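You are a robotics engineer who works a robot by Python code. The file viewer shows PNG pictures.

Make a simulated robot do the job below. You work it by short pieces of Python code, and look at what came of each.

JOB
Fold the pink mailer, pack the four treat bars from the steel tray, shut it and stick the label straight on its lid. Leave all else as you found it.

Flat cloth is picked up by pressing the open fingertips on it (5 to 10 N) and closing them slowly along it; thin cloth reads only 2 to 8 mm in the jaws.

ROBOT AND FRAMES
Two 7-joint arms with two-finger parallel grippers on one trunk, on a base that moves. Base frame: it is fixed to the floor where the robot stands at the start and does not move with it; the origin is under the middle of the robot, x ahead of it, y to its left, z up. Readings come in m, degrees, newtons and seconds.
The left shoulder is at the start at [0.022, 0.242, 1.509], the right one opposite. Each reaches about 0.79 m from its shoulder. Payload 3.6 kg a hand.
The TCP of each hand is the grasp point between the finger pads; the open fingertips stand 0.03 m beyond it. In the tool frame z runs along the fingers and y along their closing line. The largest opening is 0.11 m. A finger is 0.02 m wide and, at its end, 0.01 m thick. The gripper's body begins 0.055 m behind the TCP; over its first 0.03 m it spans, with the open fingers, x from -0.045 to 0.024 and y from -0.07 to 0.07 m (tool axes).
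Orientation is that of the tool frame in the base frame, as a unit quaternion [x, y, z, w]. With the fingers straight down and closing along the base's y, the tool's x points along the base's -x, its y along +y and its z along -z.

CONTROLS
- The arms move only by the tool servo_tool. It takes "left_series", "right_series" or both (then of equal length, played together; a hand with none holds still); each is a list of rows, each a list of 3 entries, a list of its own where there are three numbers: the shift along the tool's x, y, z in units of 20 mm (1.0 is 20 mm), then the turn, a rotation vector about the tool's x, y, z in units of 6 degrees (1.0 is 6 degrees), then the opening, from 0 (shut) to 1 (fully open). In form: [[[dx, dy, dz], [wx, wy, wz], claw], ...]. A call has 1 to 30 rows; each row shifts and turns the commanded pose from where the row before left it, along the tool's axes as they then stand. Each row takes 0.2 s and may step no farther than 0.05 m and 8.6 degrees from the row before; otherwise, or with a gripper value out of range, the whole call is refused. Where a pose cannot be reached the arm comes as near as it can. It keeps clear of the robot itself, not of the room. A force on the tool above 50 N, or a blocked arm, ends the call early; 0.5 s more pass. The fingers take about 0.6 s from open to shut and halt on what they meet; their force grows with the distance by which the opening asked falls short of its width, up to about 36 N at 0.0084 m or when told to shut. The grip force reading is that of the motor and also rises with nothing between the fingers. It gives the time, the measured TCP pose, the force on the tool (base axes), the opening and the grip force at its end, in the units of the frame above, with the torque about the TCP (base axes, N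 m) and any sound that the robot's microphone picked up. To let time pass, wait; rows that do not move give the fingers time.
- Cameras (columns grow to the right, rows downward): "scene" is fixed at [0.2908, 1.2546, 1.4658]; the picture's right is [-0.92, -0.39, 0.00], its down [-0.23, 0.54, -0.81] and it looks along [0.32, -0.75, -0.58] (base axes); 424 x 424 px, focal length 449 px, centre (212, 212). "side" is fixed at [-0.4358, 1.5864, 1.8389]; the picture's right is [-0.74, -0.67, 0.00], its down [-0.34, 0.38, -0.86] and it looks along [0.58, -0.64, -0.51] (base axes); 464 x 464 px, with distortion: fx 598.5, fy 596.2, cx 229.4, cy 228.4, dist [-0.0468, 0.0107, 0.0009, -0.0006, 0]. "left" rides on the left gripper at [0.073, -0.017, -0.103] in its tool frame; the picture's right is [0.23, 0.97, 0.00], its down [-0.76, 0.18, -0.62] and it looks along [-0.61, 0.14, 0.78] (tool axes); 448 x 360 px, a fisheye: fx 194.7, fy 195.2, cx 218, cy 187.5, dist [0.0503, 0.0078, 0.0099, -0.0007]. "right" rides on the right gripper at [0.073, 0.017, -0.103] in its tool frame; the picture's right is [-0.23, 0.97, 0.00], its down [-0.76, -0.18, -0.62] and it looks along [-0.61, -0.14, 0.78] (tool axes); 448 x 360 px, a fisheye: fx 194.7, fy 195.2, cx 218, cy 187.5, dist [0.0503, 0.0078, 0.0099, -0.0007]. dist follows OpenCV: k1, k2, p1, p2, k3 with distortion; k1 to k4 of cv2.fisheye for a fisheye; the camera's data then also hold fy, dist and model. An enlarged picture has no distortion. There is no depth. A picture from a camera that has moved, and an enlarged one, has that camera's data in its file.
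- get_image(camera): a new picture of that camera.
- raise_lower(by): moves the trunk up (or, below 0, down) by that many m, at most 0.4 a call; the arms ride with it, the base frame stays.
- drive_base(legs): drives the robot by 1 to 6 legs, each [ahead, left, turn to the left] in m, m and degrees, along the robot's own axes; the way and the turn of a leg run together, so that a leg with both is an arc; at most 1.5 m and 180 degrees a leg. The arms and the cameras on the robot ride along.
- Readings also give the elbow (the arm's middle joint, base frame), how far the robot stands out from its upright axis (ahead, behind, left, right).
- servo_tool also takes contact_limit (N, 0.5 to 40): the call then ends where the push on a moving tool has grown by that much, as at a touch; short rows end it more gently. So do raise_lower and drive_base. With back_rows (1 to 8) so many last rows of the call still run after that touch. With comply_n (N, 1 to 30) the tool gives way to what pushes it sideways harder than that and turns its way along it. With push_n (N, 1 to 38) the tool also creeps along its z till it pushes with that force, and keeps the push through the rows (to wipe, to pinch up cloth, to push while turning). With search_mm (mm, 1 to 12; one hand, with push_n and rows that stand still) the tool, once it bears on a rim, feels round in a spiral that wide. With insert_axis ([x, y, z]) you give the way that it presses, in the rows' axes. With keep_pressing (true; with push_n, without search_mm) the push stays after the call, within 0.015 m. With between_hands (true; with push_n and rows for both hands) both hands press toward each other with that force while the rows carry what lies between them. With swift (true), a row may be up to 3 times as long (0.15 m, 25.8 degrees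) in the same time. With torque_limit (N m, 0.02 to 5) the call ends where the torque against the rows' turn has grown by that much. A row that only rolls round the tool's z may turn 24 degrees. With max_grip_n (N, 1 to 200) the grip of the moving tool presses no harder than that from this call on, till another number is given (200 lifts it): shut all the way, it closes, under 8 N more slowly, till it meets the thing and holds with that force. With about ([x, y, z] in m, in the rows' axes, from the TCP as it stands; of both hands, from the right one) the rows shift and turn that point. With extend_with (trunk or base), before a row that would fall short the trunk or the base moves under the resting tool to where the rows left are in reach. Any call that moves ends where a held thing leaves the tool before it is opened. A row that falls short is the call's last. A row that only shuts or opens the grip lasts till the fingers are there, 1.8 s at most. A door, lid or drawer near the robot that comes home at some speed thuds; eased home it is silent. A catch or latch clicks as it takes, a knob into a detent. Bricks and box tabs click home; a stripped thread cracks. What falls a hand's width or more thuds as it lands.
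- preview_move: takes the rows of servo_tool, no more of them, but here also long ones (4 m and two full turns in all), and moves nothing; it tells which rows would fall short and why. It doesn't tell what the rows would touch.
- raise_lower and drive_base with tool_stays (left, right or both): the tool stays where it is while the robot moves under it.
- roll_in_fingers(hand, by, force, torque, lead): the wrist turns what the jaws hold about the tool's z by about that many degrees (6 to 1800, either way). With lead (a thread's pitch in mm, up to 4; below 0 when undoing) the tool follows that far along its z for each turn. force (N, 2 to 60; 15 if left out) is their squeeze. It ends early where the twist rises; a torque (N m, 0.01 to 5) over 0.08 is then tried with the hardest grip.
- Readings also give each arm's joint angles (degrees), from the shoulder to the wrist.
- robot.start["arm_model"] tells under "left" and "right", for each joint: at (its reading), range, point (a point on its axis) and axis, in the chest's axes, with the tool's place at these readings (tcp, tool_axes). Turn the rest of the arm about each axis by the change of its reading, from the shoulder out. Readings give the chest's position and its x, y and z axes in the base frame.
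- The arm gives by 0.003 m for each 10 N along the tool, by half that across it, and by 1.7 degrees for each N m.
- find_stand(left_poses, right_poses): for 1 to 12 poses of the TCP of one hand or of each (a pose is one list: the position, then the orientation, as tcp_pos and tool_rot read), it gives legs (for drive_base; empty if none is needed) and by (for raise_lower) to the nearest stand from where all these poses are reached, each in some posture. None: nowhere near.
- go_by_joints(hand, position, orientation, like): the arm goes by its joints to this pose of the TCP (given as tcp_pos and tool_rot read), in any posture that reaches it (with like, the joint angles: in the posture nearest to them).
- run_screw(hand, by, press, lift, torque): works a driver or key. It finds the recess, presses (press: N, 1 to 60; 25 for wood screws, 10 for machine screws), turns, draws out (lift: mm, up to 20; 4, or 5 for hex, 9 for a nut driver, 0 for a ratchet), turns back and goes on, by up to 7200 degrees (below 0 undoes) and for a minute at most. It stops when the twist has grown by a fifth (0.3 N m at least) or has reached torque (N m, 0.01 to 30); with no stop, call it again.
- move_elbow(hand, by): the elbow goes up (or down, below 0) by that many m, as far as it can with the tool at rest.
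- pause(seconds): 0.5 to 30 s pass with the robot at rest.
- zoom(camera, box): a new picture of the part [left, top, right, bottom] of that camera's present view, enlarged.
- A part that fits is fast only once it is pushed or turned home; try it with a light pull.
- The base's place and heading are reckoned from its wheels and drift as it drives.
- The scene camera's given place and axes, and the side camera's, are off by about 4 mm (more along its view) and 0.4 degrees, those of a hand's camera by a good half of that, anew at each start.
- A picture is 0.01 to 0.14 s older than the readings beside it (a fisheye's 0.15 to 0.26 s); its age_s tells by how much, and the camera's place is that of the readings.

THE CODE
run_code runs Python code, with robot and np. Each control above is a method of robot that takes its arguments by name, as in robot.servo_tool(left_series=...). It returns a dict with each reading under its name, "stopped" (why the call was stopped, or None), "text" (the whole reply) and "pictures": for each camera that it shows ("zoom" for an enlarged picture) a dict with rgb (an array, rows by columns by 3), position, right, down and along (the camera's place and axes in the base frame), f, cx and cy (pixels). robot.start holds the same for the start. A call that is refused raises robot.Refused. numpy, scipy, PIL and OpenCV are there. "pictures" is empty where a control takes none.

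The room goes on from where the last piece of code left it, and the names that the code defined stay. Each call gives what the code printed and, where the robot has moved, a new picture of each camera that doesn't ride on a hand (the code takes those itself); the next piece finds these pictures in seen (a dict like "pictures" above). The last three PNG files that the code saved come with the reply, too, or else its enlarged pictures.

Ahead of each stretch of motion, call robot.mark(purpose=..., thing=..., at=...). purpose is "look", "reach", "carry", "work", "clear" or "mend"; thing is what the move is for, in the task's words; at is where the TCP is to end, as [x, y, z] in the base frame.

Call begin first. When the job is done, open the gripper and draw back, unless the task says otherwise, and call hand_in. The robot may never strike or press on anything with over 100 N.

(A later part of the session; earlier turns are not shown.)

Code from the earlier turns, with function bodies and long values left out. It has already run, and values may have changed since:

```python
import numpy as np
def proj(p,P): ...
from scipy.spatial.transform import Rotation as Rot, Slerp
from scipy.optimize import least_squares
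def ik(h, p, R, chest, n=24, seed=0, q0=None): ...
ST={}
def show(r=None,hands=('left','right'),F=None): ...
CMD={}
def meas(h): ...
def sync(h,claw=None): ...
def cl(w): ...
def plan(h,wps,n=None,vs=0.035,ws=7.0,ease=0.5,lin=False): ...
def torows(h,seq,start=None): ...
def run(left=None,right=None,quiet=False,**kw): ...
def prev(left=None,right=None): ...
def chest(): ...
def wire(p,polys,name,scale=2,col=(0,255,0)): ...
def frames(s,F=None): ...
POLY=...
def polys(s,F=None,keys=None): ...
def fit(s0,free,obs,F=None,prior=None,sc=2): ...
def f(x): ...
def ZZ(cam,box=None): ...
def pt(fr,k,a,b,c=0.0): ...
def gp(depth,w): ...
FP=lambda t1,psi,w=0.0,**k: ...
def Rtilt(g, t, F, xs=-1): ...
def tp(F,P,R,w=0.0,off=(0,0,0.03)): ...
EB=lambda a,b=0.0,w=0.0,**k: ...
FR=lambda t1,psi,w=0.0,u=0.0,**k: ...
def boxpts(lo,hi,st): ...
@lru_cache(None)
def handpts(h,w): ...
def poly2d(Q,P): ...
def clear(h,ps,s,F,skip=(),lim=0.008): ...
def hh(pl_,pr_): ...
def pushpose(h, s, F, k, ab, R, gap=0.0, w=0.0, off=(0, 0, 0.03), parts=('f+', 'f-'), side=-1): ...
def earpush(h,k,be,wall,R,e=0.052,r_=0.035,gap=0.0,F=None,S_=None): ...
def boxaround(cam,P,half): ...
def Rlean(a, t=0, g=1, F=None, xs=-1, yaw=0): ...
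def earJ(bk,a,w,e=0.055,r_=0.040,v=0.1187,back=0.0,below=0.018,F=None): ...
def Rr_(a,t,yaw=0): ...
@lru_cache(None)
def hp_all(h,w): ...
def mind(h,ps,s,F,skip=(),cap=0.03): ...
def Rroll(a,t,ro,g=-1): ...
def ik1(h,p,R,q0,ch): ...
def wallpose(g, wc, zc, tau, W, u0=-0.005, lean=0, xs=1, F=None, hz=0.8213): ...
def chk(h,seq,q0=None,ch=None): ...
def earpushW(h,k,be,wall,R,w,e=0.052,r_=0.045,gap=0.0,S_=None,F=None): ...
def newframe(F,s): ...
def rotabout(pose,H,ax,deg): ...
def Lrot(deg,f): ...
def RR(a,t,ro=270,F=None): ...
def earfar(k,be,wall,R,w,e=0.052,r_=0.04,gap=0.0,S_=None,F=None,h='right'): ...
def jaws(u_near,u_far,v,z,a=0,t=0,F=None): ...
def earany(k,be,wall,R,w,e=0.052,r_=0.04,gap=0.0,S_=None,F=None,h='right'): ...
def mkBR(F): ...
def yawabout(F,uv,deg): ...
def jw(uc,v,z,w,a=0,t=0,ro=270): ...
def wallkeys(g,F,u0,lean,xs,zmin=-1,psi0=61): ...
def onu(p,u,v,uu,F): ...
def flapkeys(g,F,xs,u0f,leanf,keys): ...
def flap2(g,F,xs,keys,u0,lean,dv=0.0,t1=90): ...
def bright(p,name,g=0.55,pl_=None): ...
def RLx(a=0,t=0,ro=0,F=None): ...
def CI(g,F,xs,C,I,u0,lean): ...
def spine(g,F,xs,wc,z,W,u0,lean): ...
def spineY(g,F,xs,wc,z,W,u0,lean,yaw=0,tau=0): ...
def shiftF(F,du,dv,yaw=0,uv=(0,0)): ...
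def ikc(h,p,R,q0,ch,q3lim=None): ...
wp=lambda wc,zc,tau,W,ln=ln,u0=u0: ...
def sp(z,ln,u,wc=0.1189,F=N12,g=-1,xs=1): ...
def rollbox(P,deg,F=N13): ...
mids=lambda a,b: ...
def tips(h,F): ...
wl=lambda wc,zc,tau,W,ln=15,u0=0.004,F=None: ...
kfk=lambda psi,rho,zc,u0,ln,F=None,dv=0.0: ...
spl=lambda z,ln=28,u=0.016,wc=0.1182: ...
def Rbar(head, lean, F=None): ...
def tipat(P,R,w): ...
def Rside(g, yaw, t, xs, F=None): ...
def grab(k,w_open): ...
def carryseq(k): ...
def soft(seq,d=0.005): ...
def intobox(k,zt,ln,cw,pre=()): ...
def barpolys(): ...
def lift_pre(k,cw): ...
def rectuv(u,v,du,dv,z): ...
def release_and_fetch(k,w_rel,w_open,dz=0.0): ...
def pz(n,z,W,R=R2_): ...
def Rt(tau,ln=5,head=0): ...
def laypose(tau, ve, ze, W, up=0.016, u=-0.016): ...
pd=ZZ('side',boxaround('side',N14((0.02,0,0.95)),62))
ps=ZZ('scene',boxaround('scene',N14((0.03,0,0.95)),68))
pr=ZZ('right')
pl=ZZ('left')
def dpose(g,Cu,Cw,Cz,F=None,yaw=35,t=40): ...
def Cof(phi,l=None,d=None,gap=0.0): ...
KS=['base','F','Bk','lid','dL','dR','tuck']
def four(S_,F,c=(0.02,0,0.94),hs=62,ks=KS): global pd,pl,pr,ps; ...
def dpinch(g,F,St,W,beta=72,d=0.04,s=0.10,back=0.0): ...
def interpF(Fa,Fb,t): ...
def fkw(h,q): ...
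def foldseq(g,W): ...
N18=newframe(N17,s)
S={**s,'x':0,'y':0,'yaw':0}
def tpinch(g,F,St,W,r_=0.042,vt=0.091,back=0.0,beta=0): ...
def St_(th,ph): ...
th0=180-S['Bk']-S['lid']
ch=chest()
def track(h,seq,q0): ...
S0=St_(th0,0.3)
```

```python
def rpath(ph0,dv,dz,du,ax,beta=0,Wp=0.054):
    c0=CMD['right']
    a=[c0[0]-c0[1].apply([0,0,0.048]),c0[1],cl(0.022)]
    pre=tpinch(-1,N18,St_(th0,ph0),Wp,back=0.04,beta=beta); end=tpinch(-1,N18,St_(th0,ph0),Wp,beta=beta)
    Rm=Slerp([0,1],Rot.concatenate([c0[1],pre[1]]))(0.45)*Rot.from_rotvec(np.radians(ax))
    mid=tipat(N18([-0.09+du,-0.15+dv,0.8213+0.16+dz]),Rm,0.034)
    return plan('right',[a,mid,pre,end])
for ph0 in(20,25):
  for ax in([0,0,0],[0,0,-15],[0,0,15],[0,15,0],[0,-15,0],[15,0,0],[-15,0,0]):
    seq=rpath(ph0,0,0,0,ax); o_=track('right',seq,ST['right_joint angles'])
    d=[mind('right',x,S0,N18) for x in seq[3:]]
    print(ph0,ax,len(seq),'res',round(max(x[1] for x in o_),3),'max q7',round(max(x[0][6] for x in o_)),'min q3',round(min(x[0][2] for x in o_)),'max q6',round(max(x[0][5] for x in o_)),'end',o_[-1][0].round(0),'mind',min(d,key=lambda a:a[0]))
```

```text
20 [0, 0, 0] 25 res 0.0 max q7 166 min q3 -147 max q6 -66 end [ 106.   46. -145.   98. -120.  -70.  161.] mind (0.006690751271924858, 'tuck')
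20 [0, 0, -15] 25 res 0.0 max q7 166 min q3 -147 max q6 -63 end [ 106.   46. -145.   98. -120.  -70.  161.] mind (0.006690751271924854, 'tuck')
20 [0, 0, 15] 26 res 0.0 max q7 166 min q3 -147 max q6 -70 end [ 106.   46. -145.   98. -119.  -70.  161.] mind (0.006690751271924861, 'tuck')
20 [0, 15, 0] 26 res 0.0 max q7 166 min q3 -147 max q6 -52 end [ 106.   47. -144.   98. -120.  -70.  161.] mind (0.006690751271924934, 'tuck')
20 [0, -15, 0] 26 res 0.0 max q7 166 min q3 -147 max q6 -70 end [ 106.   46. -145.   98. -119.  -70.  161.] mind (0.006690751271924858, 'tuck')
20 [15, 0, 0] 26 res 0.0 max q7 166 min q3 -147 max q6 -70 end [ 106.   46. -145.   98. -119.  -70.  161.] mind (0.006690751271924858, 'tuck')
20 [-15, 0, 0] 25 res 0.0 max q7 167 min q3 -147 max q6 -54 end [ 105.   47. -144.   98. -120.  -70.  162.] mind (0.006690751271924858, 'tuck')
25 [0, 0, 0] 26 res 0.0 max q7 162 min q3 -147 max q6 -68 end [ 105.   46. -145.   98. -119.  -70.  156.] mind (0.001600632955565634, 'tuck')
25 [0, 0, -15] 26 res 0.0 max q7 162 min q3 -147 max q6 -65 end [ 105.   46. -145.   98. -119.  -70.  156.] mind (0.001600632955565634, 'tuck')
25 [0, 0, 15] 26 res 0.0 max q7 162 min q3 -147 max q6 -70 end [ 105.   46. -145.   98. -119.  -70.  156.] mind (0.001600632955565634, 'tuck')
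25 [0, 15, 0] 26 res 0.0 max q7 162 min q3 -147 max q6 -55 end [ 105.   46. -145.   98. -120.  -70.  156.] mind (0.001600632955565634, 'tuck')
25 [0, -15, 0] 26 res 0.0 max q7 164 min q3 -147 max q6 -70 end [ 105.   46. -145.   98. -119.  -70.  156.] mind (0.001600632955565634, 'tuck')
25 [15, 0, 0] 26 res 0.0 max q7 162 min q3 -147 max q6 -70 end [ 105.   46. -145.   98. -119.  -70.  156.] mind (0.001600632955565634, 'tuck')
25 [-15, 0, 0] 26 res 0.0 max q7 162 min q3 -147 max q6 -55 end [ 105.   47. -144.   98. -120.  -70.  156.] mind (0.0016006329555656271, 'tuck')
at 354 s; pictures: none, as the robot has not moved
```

```python
seq=rpath(20,0,0,0,[0,0,0],Wp=0.056)
o_=track('right',seq,ST['right_joint angles'])
for x,o1 in zip(seq,o_):
    W=x[1].apply(hp_all('right',round(x[2]*0.11,3)))+x[0]
    print((N18.inv(x[0]+x[1].apply([0,0,0.03]))-[0,0,0.8213]).round(3),round(x[2]*0.11,3),o1[0].round(0),mind('right',x,S0,N18),'minz',round(W[:,2].min()-0.82,3))
prev(right=seq)
fold=[tpinch(-1,N18,St_(th0-(th0-30)*k/4,20+(80)*k/4),0) for k in range(1,5)]+[tpinch(-1,N18,St_(21,100),0)]
rows=seq[1::2]+[seq[-1]]+fold
r=robot.preview_move(right_series=torows('right',rows)); print(r['text'])
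```

```text
[-0.044 -0.106  0.119] 0.007 [  78.   32. -114.  130.   36. -125.  161.] (0.0017483217222310809, 'dR') minz 0.078
[-0.064 -0.104  0.127] 0.016 [  74.   33. -112.  133.   38. -132.  162.] (0.015601031421683273, 'dR') minz 0.087
[-0.07  -0.106  0.132] 0.022 [  75.   34. -113.  135.   37. -133.  162.] (0.022576523156693673, 'dR') minz 0.088
[-0.071 -0.11   0.136] 0.023 [  78.   35. -119.  136.   30. -130.  160.] (0.024354414289533232, 'dR') minz 0.084
[-0.073 -0.115  0.14 ] 0.025 [  82.   36. -126.  137.   23. -127.  159.] (0.027102651036141356, 'dR') minz 0.079
[-0.075 -0.122  0.143] 0.026 [  86.   37. -133.  138.   15. -123.  159.] (0.03, None) minz 0.073
[-0.078 -0.129  0.146] 0.027 [  90.   38. -141.  137.    7. -121.  158.] (0.03, None) minz 0.067
[-0.081 -0.136  0.149] 0.029 [  92.   40. -147.  137.   -4. -116.  156.] (0.03, None) minz 0.06
[-0.083 -0.143  0.152] 0.03 [  91.   47. -147.  135.  -19. -105.  147.] (0.03, None) minz 0.055
[-0.086 -0.148  0.155] 0.031 [  90.   52. -147.  133.  -33.  -95.  141.] (0.03, None) minz 0.05
[-0.089 -0.151  0.158] 0.033 [  91.   56. -147.  131.  -45.  -86.  138.] (0.03, None) minz 0.047
[-0.09  -0.149  0.161] 0.035 [  91.   59. -147.  128.  -56.  -80.  137.] (0.03, None) minz 0.045
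[-0.091 -0.147  0.165] 0.037 [  93.   60. -147.  125.  -65.  -74.  138.] (0.03, None) minz 0.045
[-0.09  -0.146  0.17 ] 0.039 [  95.   61. -147.  122.  -75.  -70.  141.] (0.03, None) minz 0.048
[-0.088 -0.144  0.175] 0.041 [  97.   61. -147.  119.  -83.  -68.  144.] (0.03, None) minz 0.054
[-0.085 -0.143  0.179] 0.044 [  99.   61. -147.  115.  -92.  -66.  148.] (0.03, None) minz 0.061
[-0.082 -0.141  0.183] 0.046 [ 101.   60. -147.  112.  -99.  -66.  152.] (0.03, None) minz 0.07
[-0.08  -0.14   0.187] 0.048 [ 102.   59. -147.  108. -105.  -67.  156.] (0.03, None) minz 0.079
[-0.078 -0.138  0.189] 0.05 [ 104.   57. -147.  105. -110.  -69.  160.] (0.03, None) minz 0.089
[-0.076 -0.137  0.191] 0.052 [ 105.   55. -147.  102. -114.  -71.  162.] (0.03, None) minz 0.099
[-0.076 -0.135  0.192] 0.053 [ 106.   53. -147.   99. -117.  -73.  164.] (0.03, None) minz 0.108
[-0.076 -0.133  0.192] 0.055 [ 107.   52. -147.   97. -120.  -75.  166.] (0.03, None) minz 0.117
[-0.077 -0.13   0.192] 0.056 [ 107.   50. -147.   96. -122.  -76.  166.] (0.027131081437174843, 'tuck') minz 0.123
[-0.077 -0.111  0.192] 0.056 [ 107.   48. -146.   97. -121.  -73.  164.] (0.01249581609157893, 'tuck') minz 0.123
[-0.077 -0.091  0.192] 0.056 [ 106.   46. -145.   98. -120.  -70.  161.] (0.007632221816736749, 'tuck') minz 0.123
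preview right 25 every row is in reach
every row is in reach
at 354 s; pictures: scene, side
```

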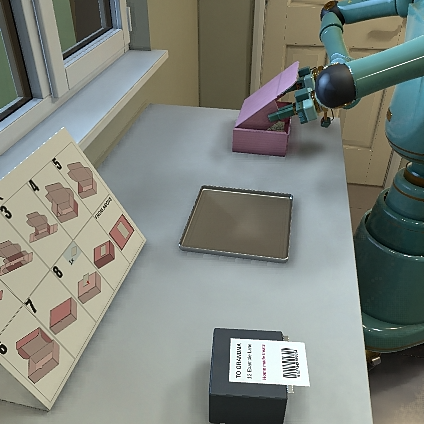

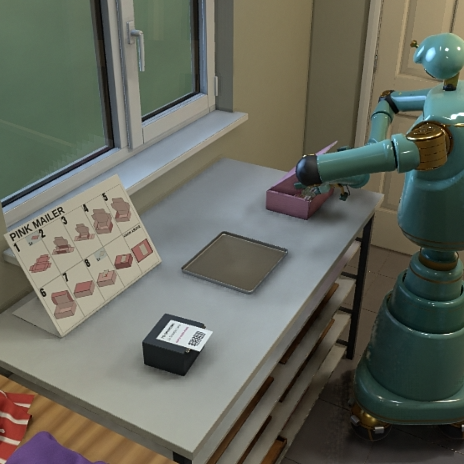

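```python
c0=CMD['right']
pre=tpinch(-1,N18,St_(th0,20),0.056,back=0.04)
robot.mark(purpose='reach',thing='tuck flap of the pink mailer lid',at=[float(x) for x in tpinch(-1,N18,St_(th0,20),0.056)[0]])
op=[c0[0],c0[1],cl(0.022)]
a=[c0[0]-c0[1].apply([0,0,0.048]),c0[1],cl(0.022)]
Rm=Slerp([0,1],Rot.concatenate([c0[1],pre[1]]))(0.45)
mid=tipat(N18([-0.09,-0.15,0.8213+0.165]),Rm,0.034)
old=CMD['right']; CMD['right']=op; seq=[op]+plan('right',[a,mid,pre]); CMD['right']=old
r=run(right=seq,quiet=True); show(F=N18); print(r.get('heard'))
print('err',(meas('right')[0]-CMD['right'][0])@N18.R*1000,np.degrees((CMD['right'][1].inv()*meas('right')[1]).as_rotvec()))
four(S,N18)
```

```text
t 359.8 stopped: None
  left tcp(box) [-0.0538  0.103   0.9461] F [-1.382   0.7072  3.9   ] T [-0.0744 -0.2499 -0.13  ] w 0.0022 gf 36.2 
     q [81.5, 23.9, -116.7, 122.2, 39.0, -121.5, 162.1] elbow [0.4198, 0.2835, 1.1302]
  right tcp(box) [-0.079  -0.161   1.0119] F [0.1476 0.6843 0.7   ] T [ 0.0098 -0.0021  0.01  ] w 0.0553 gf 0.1 
     q [98.2, 56.3, -132.2, 95.8, -135.1, -70.6, 173.1] elbow [0.5154, -0.5465, 1.203]
None
err [-2.1278  0.0471 -1.156 ] [-0.3292 -0.1834  0.7987]
at 360 s; pictures: scene, side, lr.png, a.png, b.png
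```

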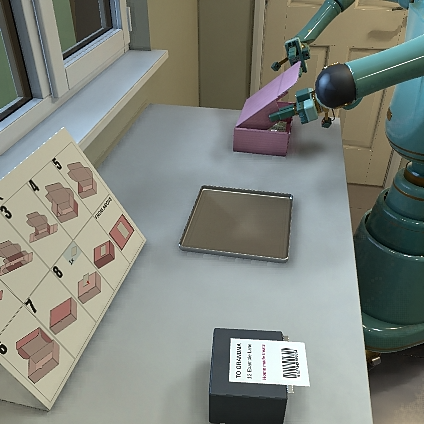

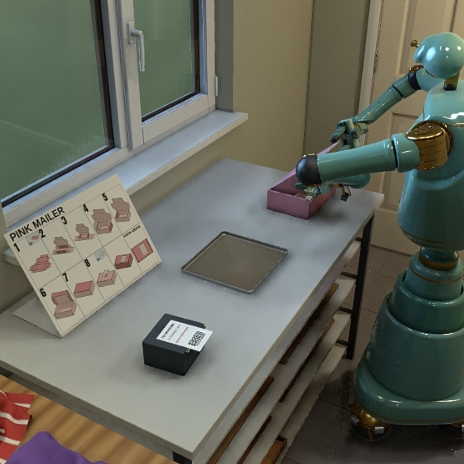

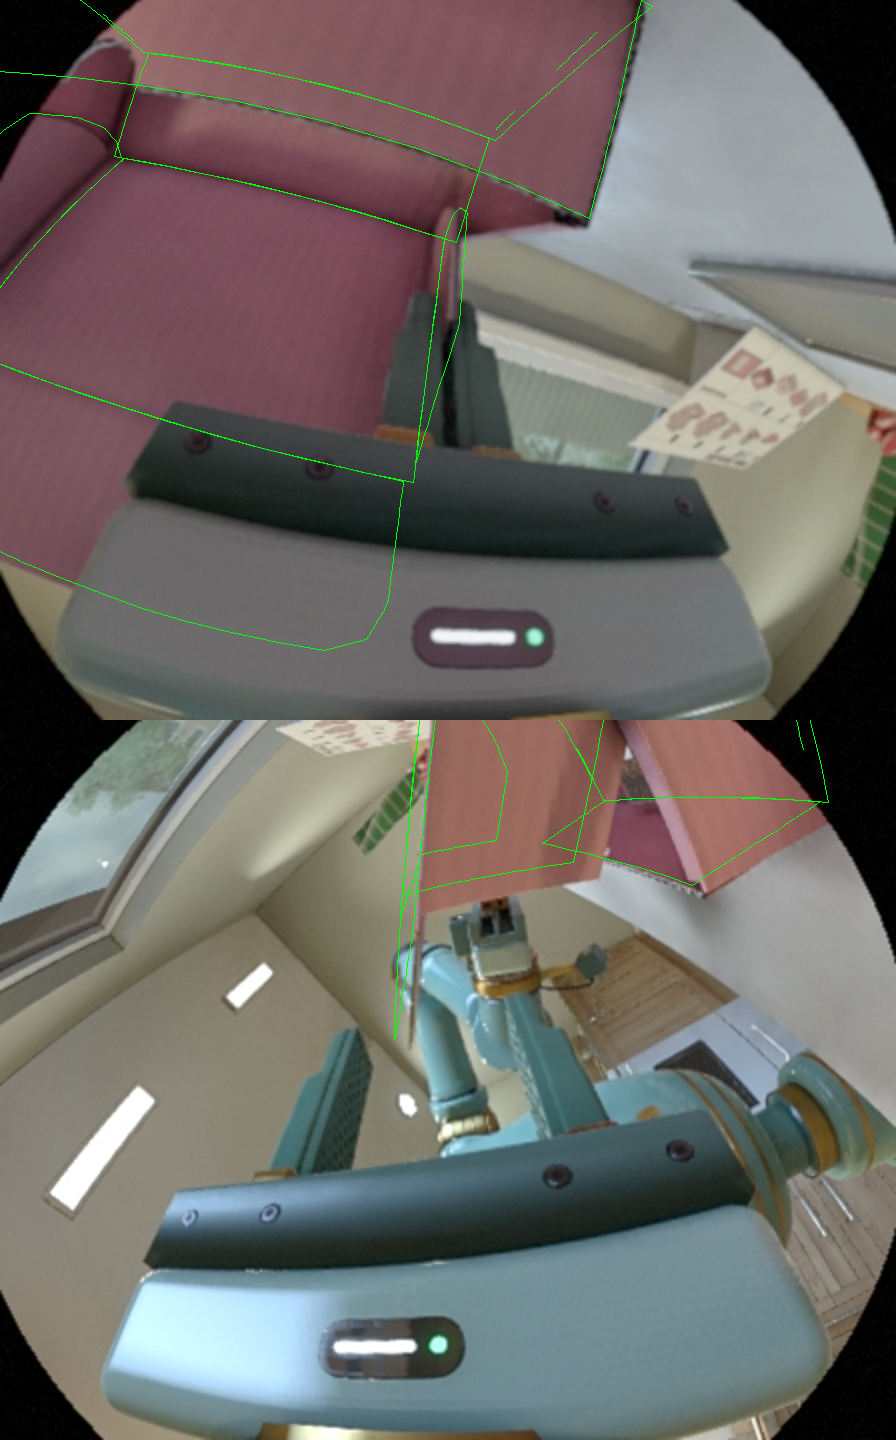

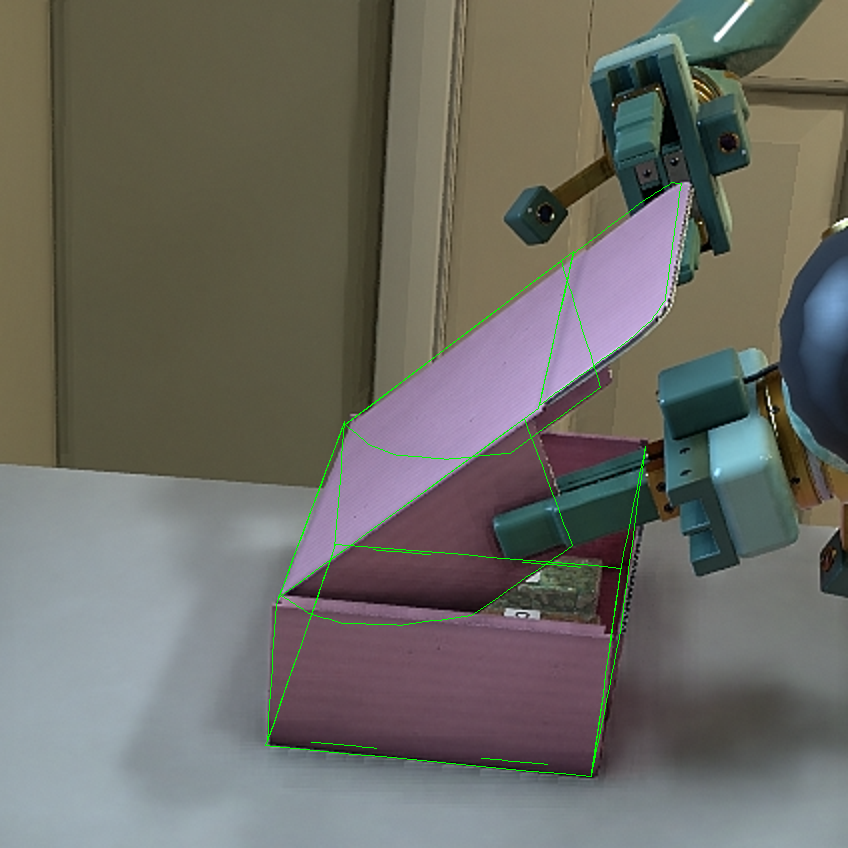

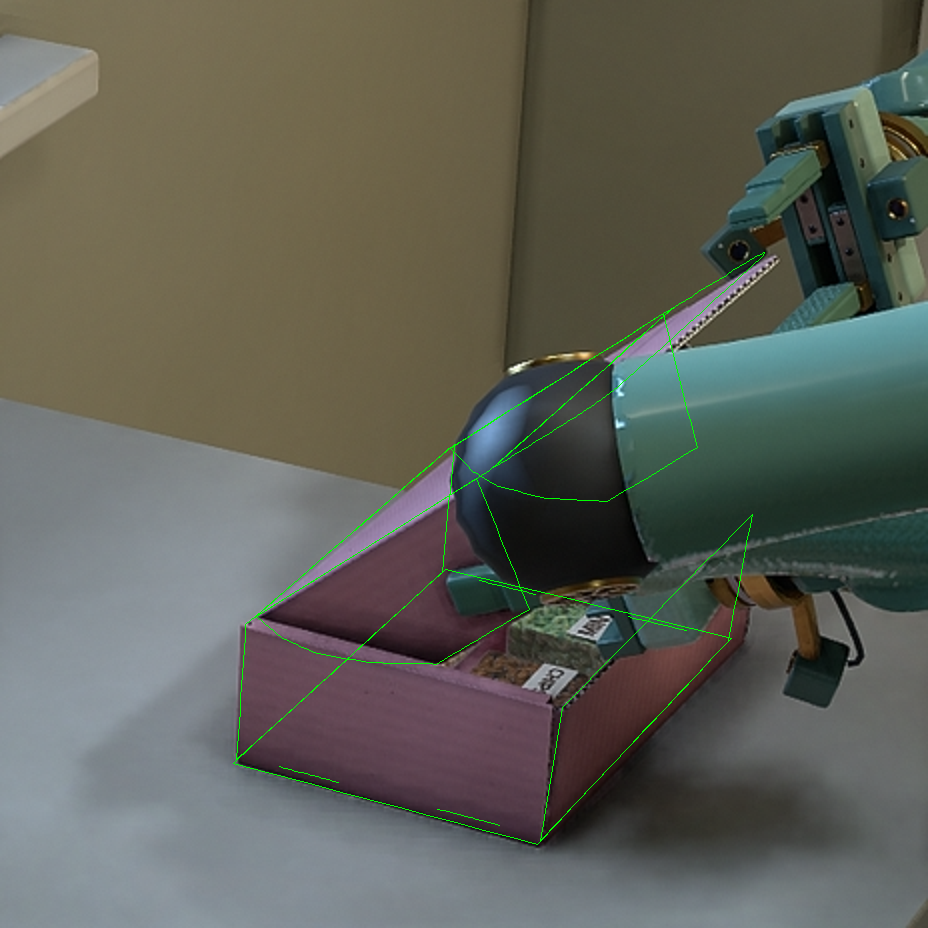

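```python
pr2=ZZ('right',[160,40,300,180]); pr3=ZZ('right',[260,20,400,160])
obs=[(ps,'base',(-0.08,0.124),(596,777)),(ps,'base',(0.08,0.124),(268,746)),(ps,'F',(0.073,0.12),(649,444)),
     (pd,'base',(-0.08,0.124),(541,845)),(pd,'base',(0.08,0.124),(235,764)),(pd,'base',(-0.08,-0.124),(746,645)),
     (pl,'F',(0.073,-0.12),(586,222)),(pr,'F',(0.073,0.12),(704,175)),(pr,'tuck',(0,-0.108),(421,192)),(pd,'tuck',(0.068,-0.088),(776,259)),(ps,'tuck',(0.068,-0.088),(691,190))]
S1=fit({**S,'dR':88},['x','y','yaw','lid','F'],obs,N18)
wire(pr2,polys(S1,N18,KS),'a.png'); wire(pr3,polys(S1,N18,KS),'b.png'); wire(ps,polys(S1,N18,KS),'c.png')
```

```text
{'x': -0.0032, 'y': -0.0012, 'yaw': -0.6, 'lid': 47.4, 'F': 86.5}
res mm [0.7 1.5 1.5 0.2 1.8 4.5 1.3 4.5 5.3 1.9 1.2]
at 360 s; pictures: a.png, b.png, c.png
```

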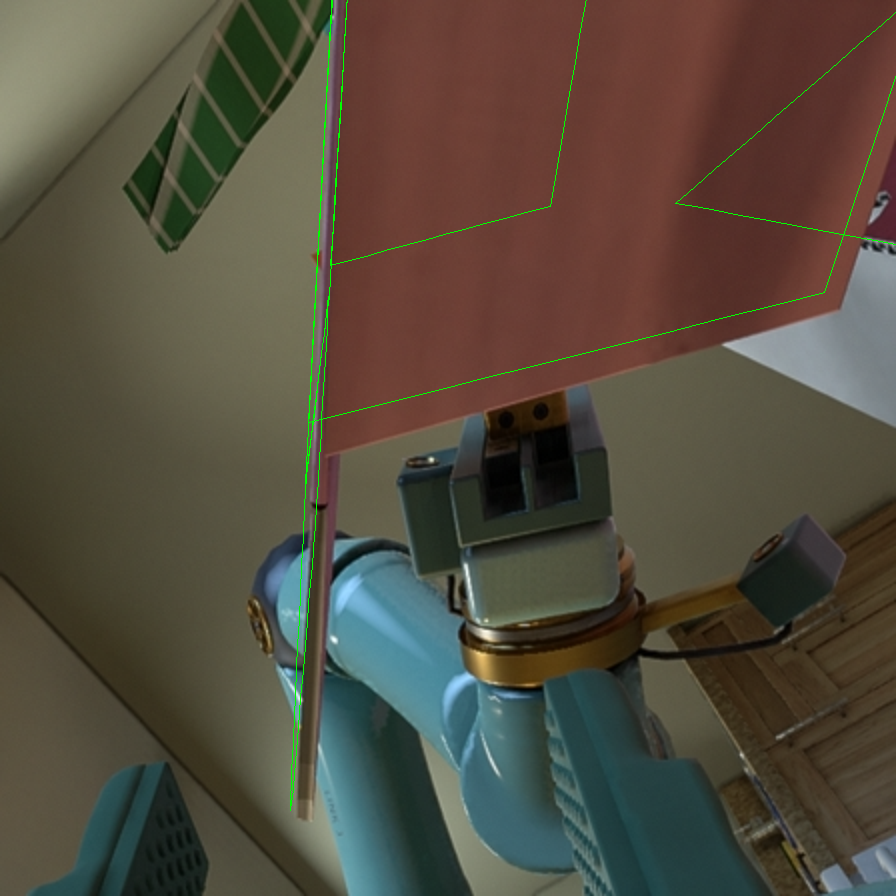

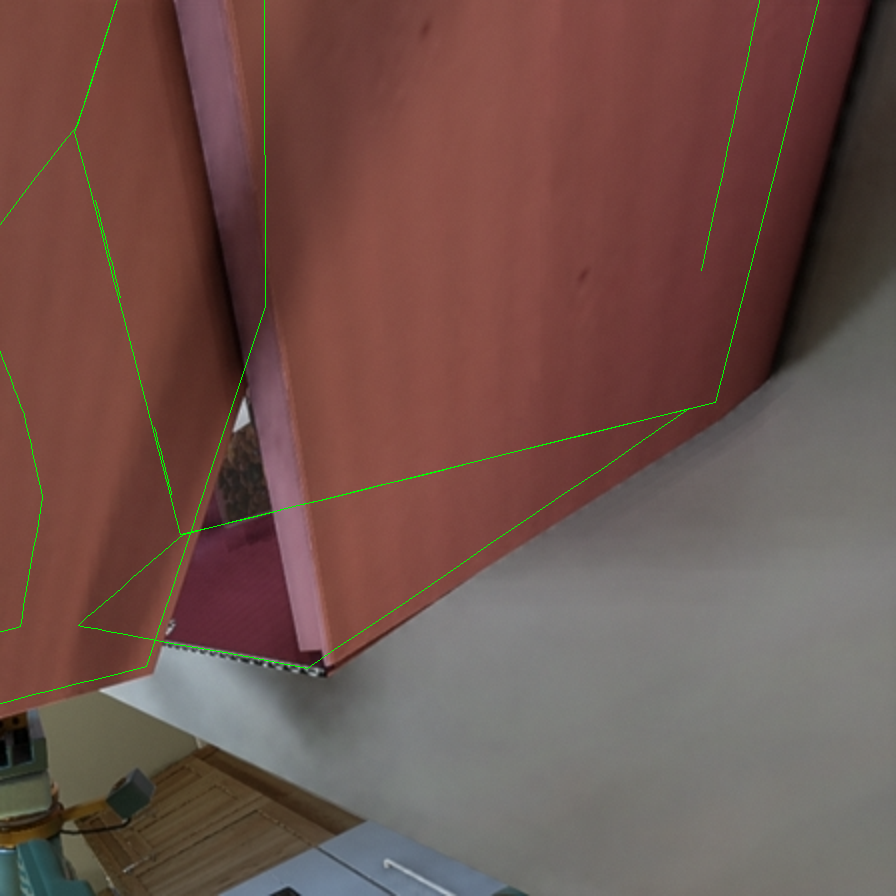

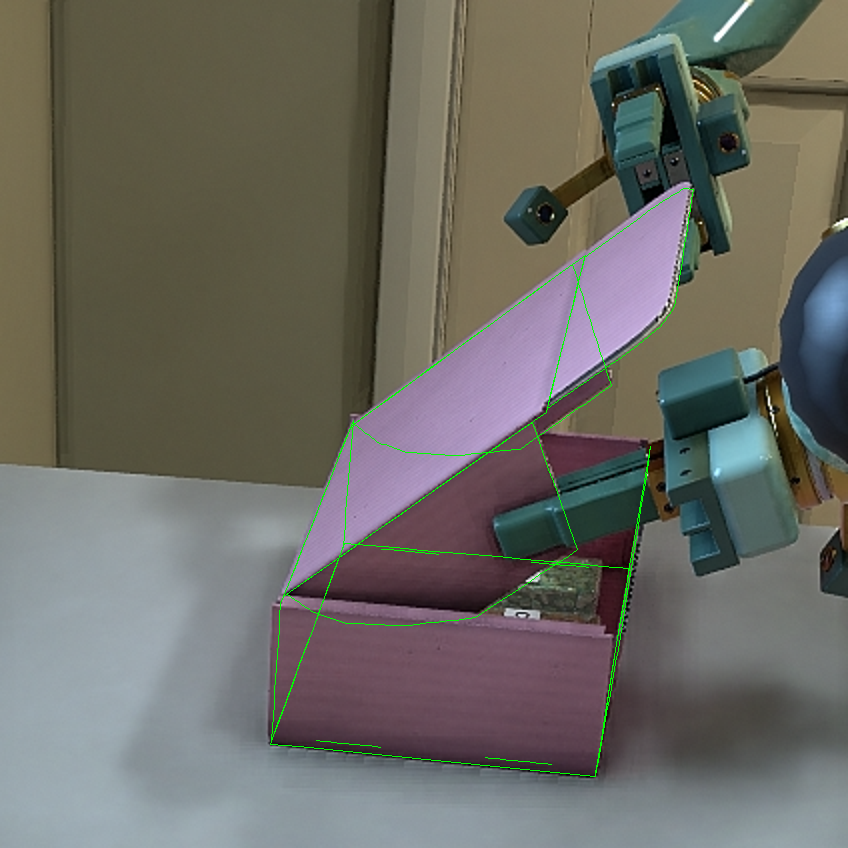

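```python
obsr=[(pr2,'tuck',(0,-0.108),(319,507)),(pr2,'dR',(0,0.148),(324,458)),(pr2,'dR',(0.0655,0.126),(840,309)),(pr2,'tuck',(0.048,-0.108),(306,768)),(pr2,'tuck',(0.062,-0.102),(305,803)),
      (pr3,'dR',(0.0655,0.126),(153,677)),(pr3,'F',(0.073,0.12),(324,672)),(pr3,'base',(-0.08,-0.124),(772,378))]
S2=fit(S1,['x','y','z','lid','dR','F'],obsr,N18,prior={'z':0.003})
S3=fit(S1,['x','y','yaw','lid','dR','F'],obsr+obs[:7]+obs[9:],N18)
wire(pr2,polys(S2,N18,KS),'a.png'); wire(pr3,polys(S2,N18,KS),'b.png'); wire(ps,polys(S3,N18,KS),'c.png')
for s_ in(S1,S2,S3):
    fr=frames(s_,N18); print([(N18.inv(pt(fr,'tuck',a_,-0.108))-[0,0,0.8213]).round(4) for a_ in(0,0.048)])
```

```text
{'x': -0.004, 'y': -0.0097, 'z': 0.8218, 'lid': 48.1, 'dR': 93.7, 'F': 87.5}
res mm [1.2 2.  2.2 4.  6.8 3.3 0.8 7.4]
{'x': -0.0018, 'y': -0.007, 'yaw': -0.4, 'lid': 48.3, 'dR': 43.6, 'F': 84.8}
res mm [4.8 5.6 0.3 1.1 3.7 1.1 0.4 4.7 3.5 3.9 1.8 3.2 4.7 6.5 5.5 3.3 1.6]
[array([-0.0437, -0.1076,  0.1743]), array([-0.0798, -0.1072,  0.2052])]
[array([-0.0458, -0.1161,  0.1734]), array([-0.0822, -0.1157,  0.2039])]
[array([-0.0436, -0.1135,  0.1725]), array([-0.08  , -0.1132,  0.2029])]
at 360 s; pictures: a.png, b.png, c.png
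```

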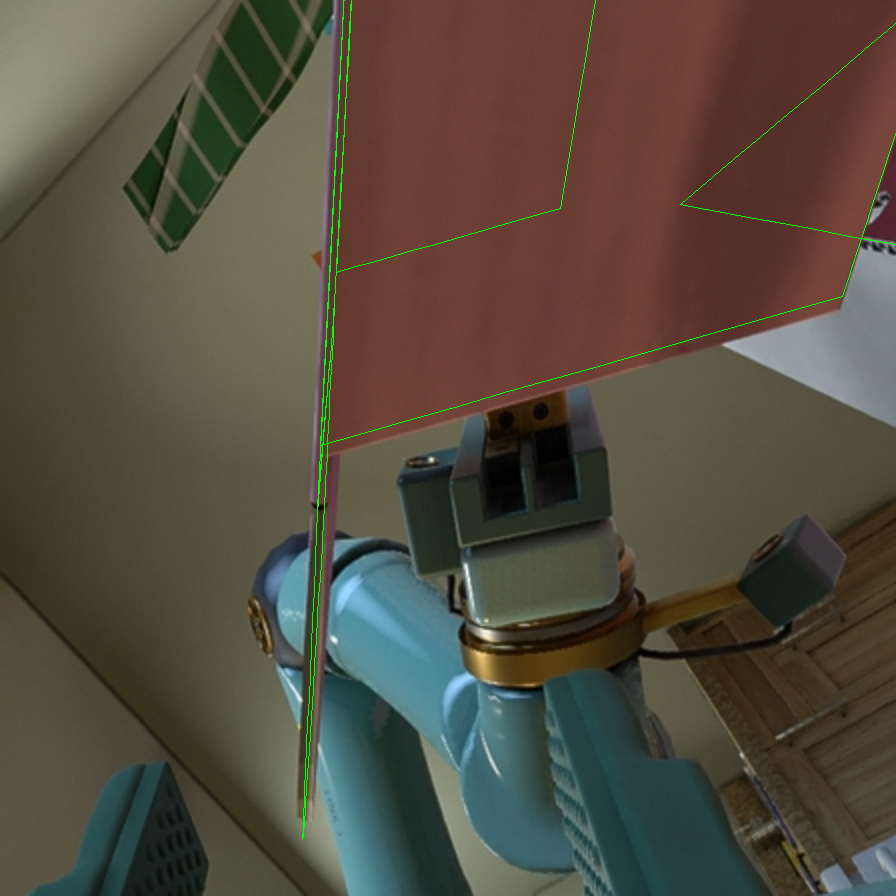

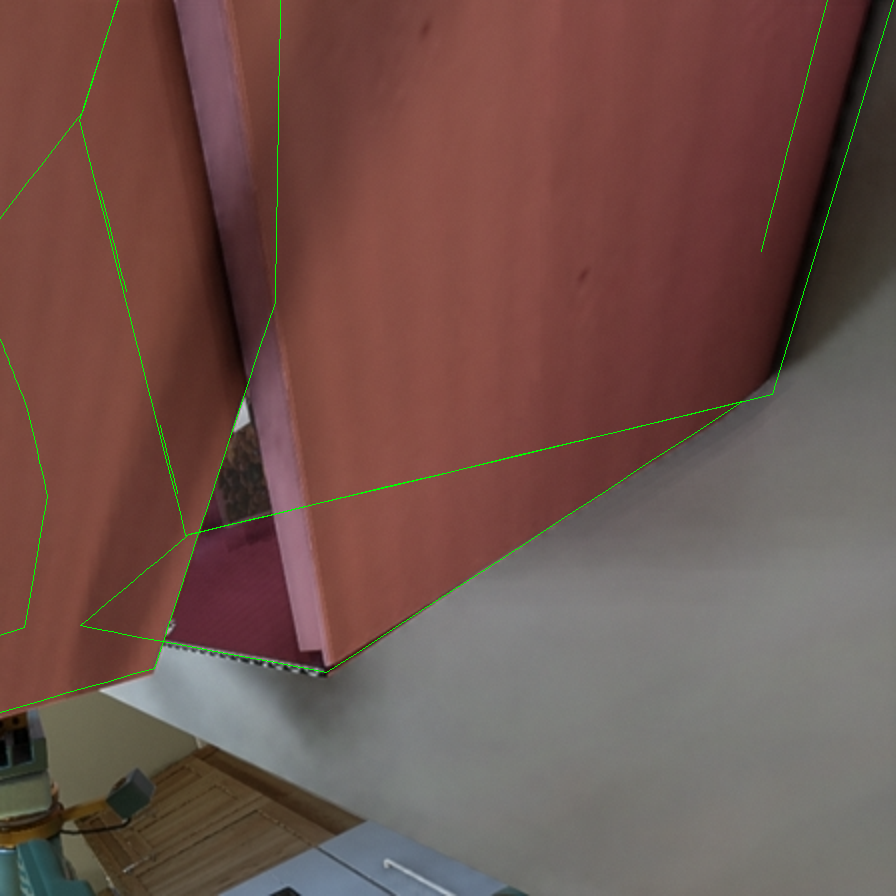

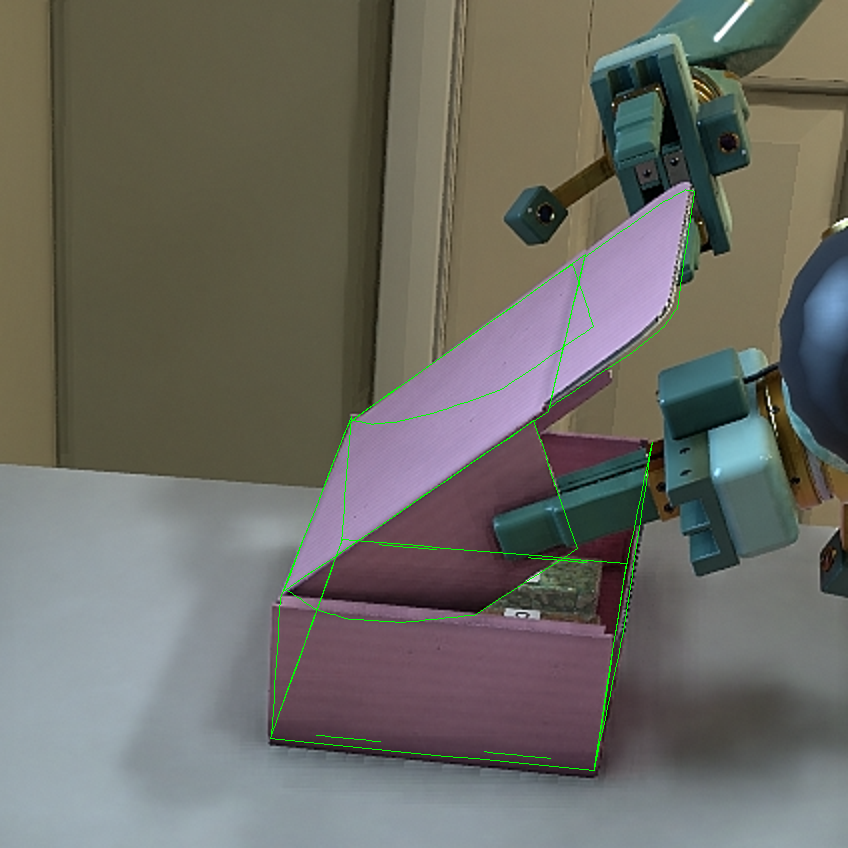

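```python
prA=pr2; prA3=pr3
N19=newframe(N18,{'x':-0.003,'y':-0.004,'yaw':-0.5}); S={**S,'lid':47.8,'F':86,'dR':89}; th0=180-S['Bk']-S['lid']
tgt=tpinch(-1,N19,St_(th0,20.6),0.056,r_=0.041)
print(mind('right',tgt,St_(th0,0.3),N19))
r=run(right=plan('right',[tgt],vs=0.02),quiet=True); show(F=N19)
print('err',(meas('right')[0]-CMD['right'][0])@N19.R*1000,np.degrees((CMD['right'][1].inv()*meas('right')[1]).as_rotvec()))
pr=ZZ('right'); prB=ZZ('right',[130,30,290,190]); ps=ZZ('scene',boxaround('scene',N19([-0.05,-0.05,1.0]),36)); pd=ZZ('side',boxaround('side',N19([-0.05,-0.05,1.0]),38))
P_=polys(S,N19,KS); wire(prB,P_,'a.png'); wire(ps,P_,'b.png'); wire(pd,P_,'c.png')
```

```text
(0.00736717193889719, 'tuck')
t 360.9 stopped: None
  left tcp(box) [-0.0517  0.1064  0.946 ] F [0.3577 0.743  4.4   ] T [-0.0722 -0.2506 -0.14  ] w 0.0022 gf 35.2 
     q [81.5, 23.9, -116.7, 122.1, 38.9, -121.5, 162.1] elbow [0.4181, 0.2833, 1.1286]
  right tcp(box) [-0.0793 -0.1191  1.0085] F [-0.1213 -0.5876  0.1   ] T [-0.0176  0.0138 -0.03  ] w 0.0553 gf 0.0 
     q [97.4, 52.7, -132.0, 99.5, -132.6, -63.6, 164.4] elbow [0.5271, -0.5318, 1.2014]
err [-0.59    1.9373 -0.2766] [-0.3793 -0.2264  0.7864]
at 361 s; pictures: scene, side, a.png, b.png, c.png
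```

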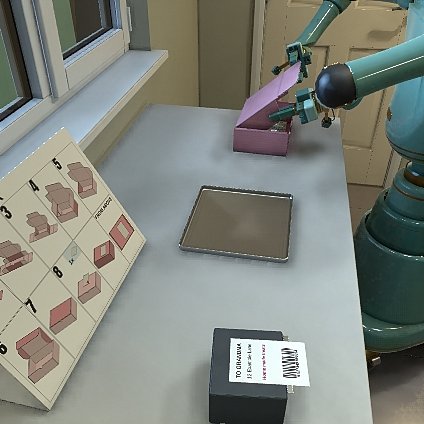

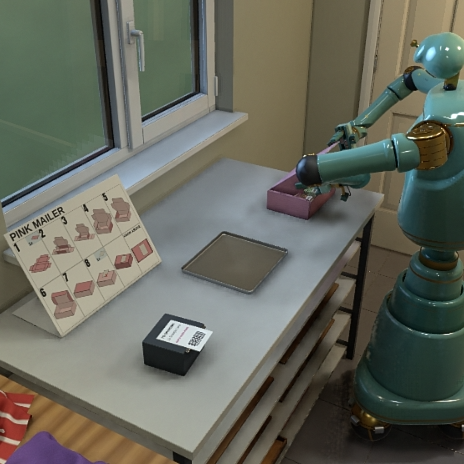

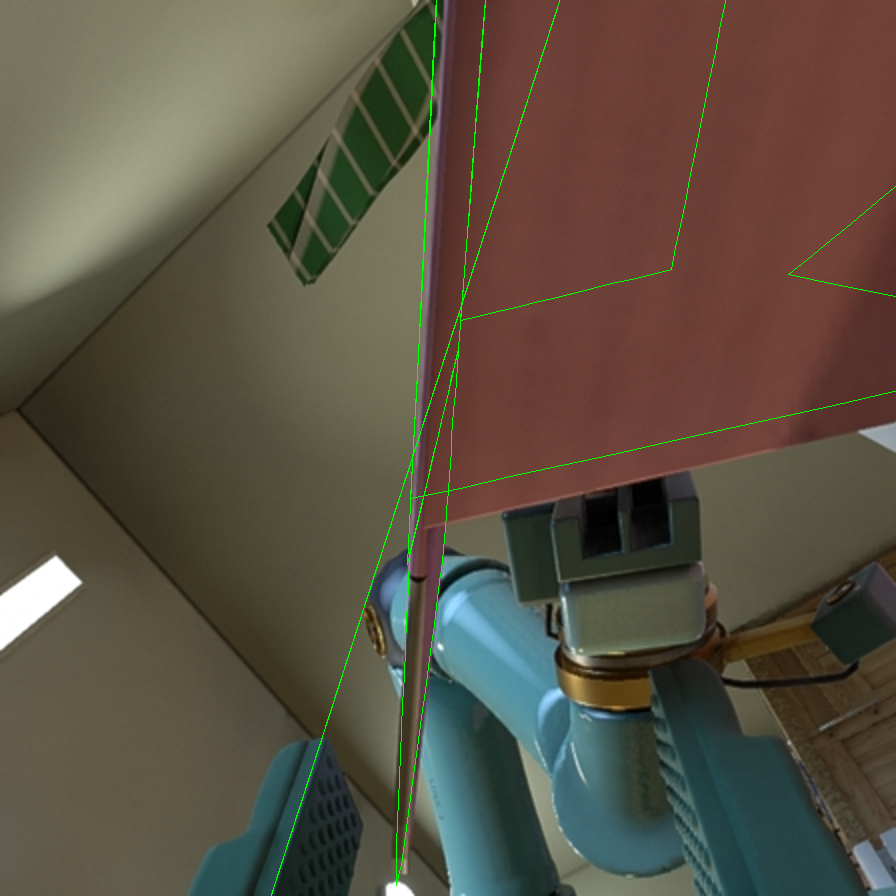

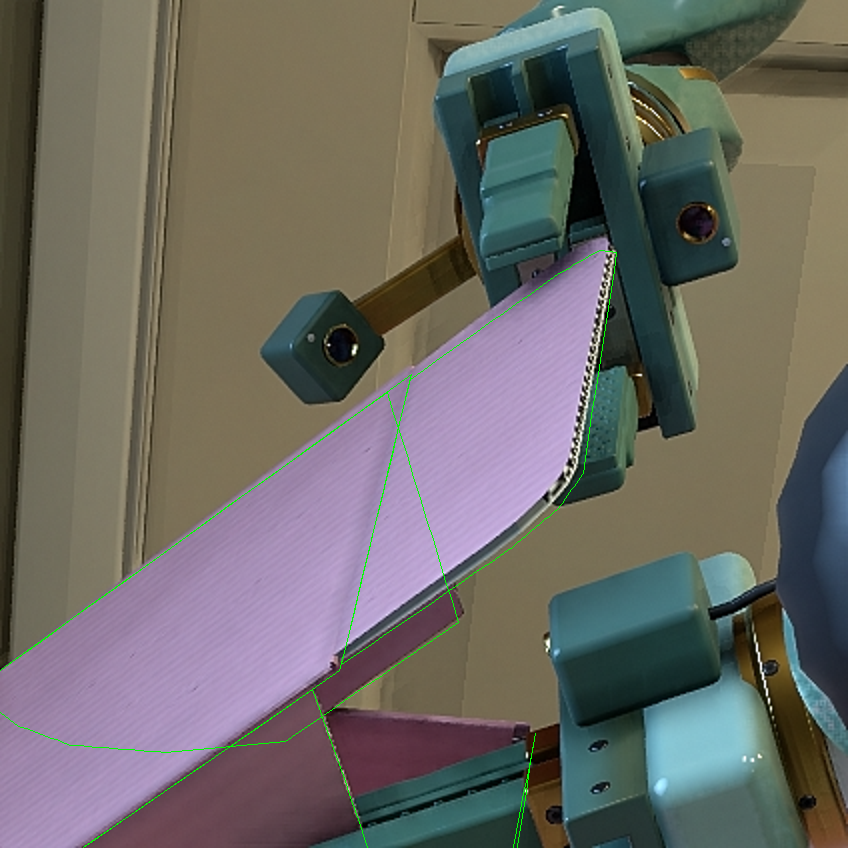

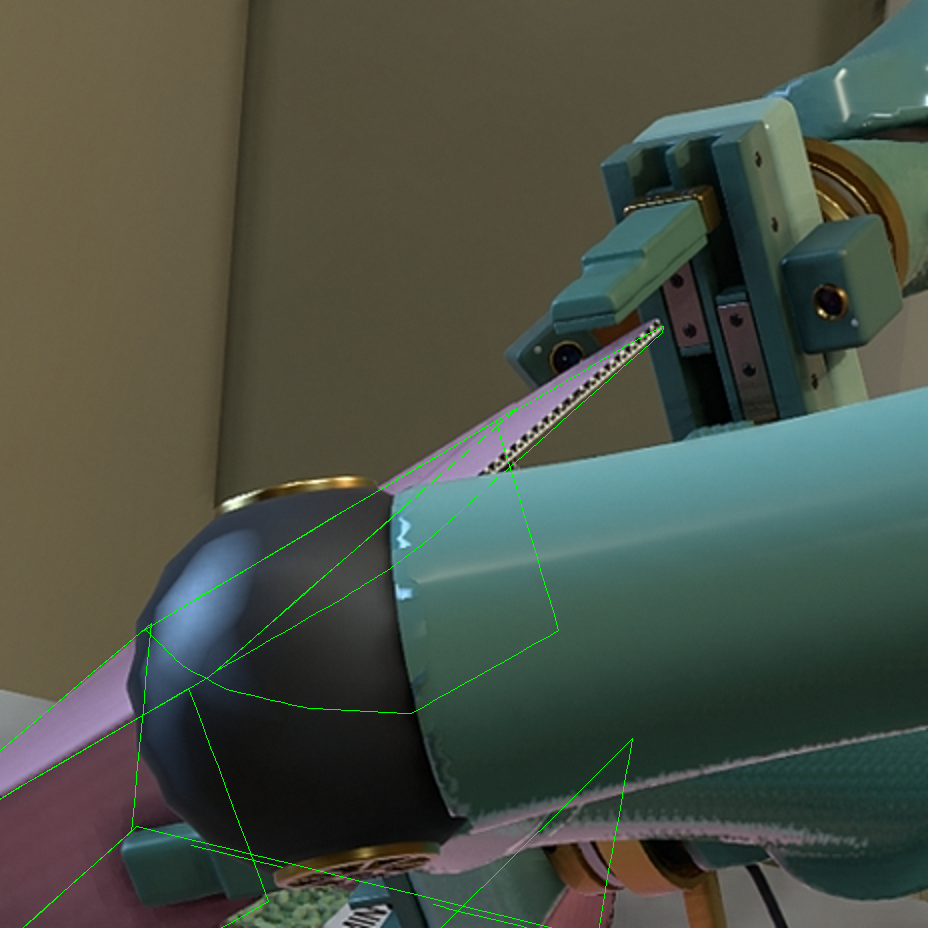

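```python
p_,R_=meas('right')
def tl(P,h='right'):
    p_,R_=meas(h); return R_.inv().apply(P-p_).round(4)
def ray2(p,uv,sc=2): return (p,(np.array(uv)+.5)/sc-.5)
for nm,ob in(('crease',[(prA,(319,507)),(prB,(418,578))]),('crease+scene',[(prA,(319,507)),(prB,(418,578)),(ps,(412,371))]),('dust',[(prA,(325,457)),(prB,(425,528))])):
    def f(X): return np.concatenate([(proj(p,X)[0]-((np.array(uv)+.5)/2-.5))*np.linalg.norm(X-p['position'])/p['f']*1000 for p,uv in ob])
    s_=least_squares(f,N19([-0.04,-0.11,0.99])); print(nm,(N19.inv(s_.x)-[0,0,0.8213]).round(4),'tool',tl(s_.x),s_.fun.round(1))
fr=frames(S,N19); print('model',(N19.inv(pt(fr,'tuck',0,-0.108))-[0,0,0.8213]).round(4),tl(pt(fr,'tuck',0,-0.108)),tl(pt(fr,'dR',0,0.148)))
# finger corners in the scene picture
for sg in(1,-1):
    print([((proj(ps,p_+R_.apply([x_,sg*0.0277,0.03]))[0]+.5)*2).round(0) for x_ in(0.01,-0.01)])
```

```text
crease [-0.0454 -0.0985  0.1765] tool [ 0.0356 -0.0021  0.0204] [-0.2 -0.1  0.2  0.1]
crease+scene [-0.0405 -0.1199  0.1717] tool [ 0.0418  0.0008 -0.001 ] [ 0.2 -1.1 -0.4  0.6  0.6 -0.2]
dust [-0.0399 -0.101   0.171 ] tool [0.0427 0.001  0.0179] [-0.1 -0.1  0.1  0.1]
model [-0.0402 -0.1068  0.1735] [ 0.0415 -0.0011  0.0121] [0.0489 0.0016 0.0081]
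[array([548., 469.]), array([621., 448.])]
[array([494., 271.]), array([569., 249.])]
at 361 s; pictures: none, as the robot has not moved
```

```python
def lidpose(th,s=0.115,v=0.03,gap=0.004,F=None,lean=15):
    F=F or N19; T=frames(St_(th,0),F)['lid']; P=T[:3,3]+s*T[:3,0]+v*F.R[:,1]-(0.0012+gap)*T[:3,2]
    R=Rbar(0,lean,F); return [P-R.apply([0.01,0,0.03]),R,0.0]
print(frames(St_(30,0),N19)['lid'][:3,2]@N19.R)
c0=CMD['left']; Z=np.array([0,0,0.8213])
op=[c0[0],c0[1],cl(0.022)]
a=[c0[0]-c0[1].apply([0,0,0.05]),c0[1],cl(0.022)]
fin=lidpose(35,gap=0.007); SL=Slerp([0,1],Rot.concatenate([c0[1],fin[1]]))
w1=tipat(N19(Z+[-0.10,0.14,0.155]),SL(0.2),0.016); w2=tipat(N19(Z+[-0.075,0.145,0.20]),SL(0.55),0.008); w3=tipat(N19(Z+[-0.025,0.075,0.19]),SL(0.92),0.0)
CMD['left']=op; Ls=[op]+plan('left',[a,w1,w2,w3,fin],vs=0.03); CMD['left']=c0
n=len(Ls); print(n)
# right: wait 3 rows, shut over 3 rows, then roll to 60
sched=[(th0,20.6,0.056)]*3+[(th0,20.6,0.035),(th0,20.6,0.015),(th0,20.6,0.0),(th0,20.6,0.0)]
m=n-len(sched)
for k in range(1,m+1):
    t=k/m; t=0.5*t+0.5*(3*t*t-2*t**3); sched.append((th0+(35-th0)*t,20.6+(62-20.6)*t,0))
Rs=[tpinch(-1,N19,St_(a_,b_),w_,r_=0.041) for a_,b_,w_ in sched]
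oL=track('left',Ls,ST['left_joint angles']); oR=track('right',Rs,ST['right_joint angles'])
for i,(l,r_,sc_) in enumerate(zip(Ls,Rs,sched)):
    s_=St_(sc_[0],sc_[1] if i>3 else 0); s_['dL']=89
    print(i,(N19.inv(l[0]+l[1].apply([0,0,0.03]))-Z).round(3),np.round(sc_,2),mind('left',l,s_,N19),oL[i][0].round(0),round(oL[i][1],3),oR[i][0].round(0))
prev(left=Ls); prev(right=Rs)
```

```text
[-0.5    0.    -0.866]
15
0 [-0.022  0.109  0.113] [40.56 20.6   0.06] (0.004695117403367091, 'dL') [  82.   24. -116.  122.   40. -122.  162.] 0.0 [  97.   53. -132.   99. -133.  -64.  164.]
1 [-0.037  0.106  0.118] [40.56 20.6   0.06] (0.0016694345216977928, 'dL') [  80.   24. -114.  124.   42. -127.  163.] 0.0 [  97.   53. -132.   99. -133.  -64.  164.]
2 [-0.054  0.105  0.126] [40.56 20.6   0.06] (0.005670381385249719, 'dL') [  77.   24. -112.  128.   44. -133.  165.] 0.0 [  97.   53. -132.   99. -133.  -64.  164.]
3 [-0.073  0.109  0.135] [40.56 20.6   0.04] (0.02646924465015153, 'dL') [  75.   26. -110.  132.   48. -139.  166.] 0.0 [  97.   53. -132.   99. -133.  -64.  164.]
4 [-0.093  0.128  0.145] [40.56 20.6   0.02] (0.026619821776466872, 'tuck') [  75.   30. -107.  140.   54. -141.  165.] 0.0 [  97.   53. -132.   99. -133.  -64.  164.]
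5 [-0.1    0.142  0.159] [40.56 20.6   0.  ] (0.0252546784545529, 'tuck') [  79.   34. -103.  144.   63. -137.  161.] 0.0 [  97.   53. -132.   99. -133.  -64.  164.]
6 [-0.093  0.146  0.181] [40.56 20.6   0.  ] (0.02358191214358031, 'tuck') [  84.   37.  -96.  144.   74. -130.  153.] 0.0 [  97.   53. -132.   99. -133.  -64.  164.]
7 [-0.08   0.146  0.199] [40.09 24.08  0.  ] (0.02514775780998792, 'tuck') [  88.   38.  -89.  140.   84. -123.  143.] 0.0 [  96.   53. -131.   99. -133.  -64.  160.]
8 [-0.066  0.139  0.199] [39.43 29.01  0.  ] (0.02449101830092351, 'tuck') [  89.   37.  -85.  133.   91. -119.  135.] 0.0 [  95.   54. -130.   99. -134.  -63.  154.]
9 [-0.048  0.115  0.196] [38.64 34.91  0.  ] (0.02116486127968303, 'tuck') [  89.   32.  -83.  123.   97. -117.  129.] 0.0 [  93.   54. -129.   99. -135.  -63.  147.]
10 [-0.032  0.088  0.192] [37.78 41.3   0.  ] (0.0214857387990947, 'tuck') [  90.   25.  -82.  113.  102. -116.  123.] 0.0 [  91.   54. -127.   98. -136.  -63.  140.]
11 [-0.021  0.068  0.188] [36.92 47.69  0.  ] (0.024425755280266134, 'lid') [  90.   21.  -81.  105.  105. -116.  119.] 0.0 [  89.   54. -126.   97. -137.  -63.  133.]
12 [-0.012  0.052  0.176] [36.13 53.59  0.  ] (0.022147994272114974, 'lid') [  88.   17.  -81.  100.  104. -115.  117.] 0.0 [  87.   53. -124.   96. -137.  -64.  126.]
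13 [-0.006  0.04   0.161] [35.47 58.52  0.  ] (0.015302903034145329, 'lid') [  87.   15.  -82.   95.  102. -114.  115.] 0.0 [  86.   53. -123.   95. -138.  -64.  121.]
14 [-0.003  0.03   0.148] [35. 62.  0.] (0.00828557521937304, 'lid') [  85.   12.  -82.   92.  101. -113.  113.] 0.0 [  85.   53. -122.   95. -139.  -64.  117.]
preview left 15 left hand would fall short: row 6 (row 6: joint 4 at its end (1 is at the shoulder); short by 0.003 m and 1.0 degrees; another posture of the arm reaches the last pose; with extend_with the robot looks for a place from which the rows are in reach)
preview right 15 every row is in reach
at 361 s; pictures: scene, side
```

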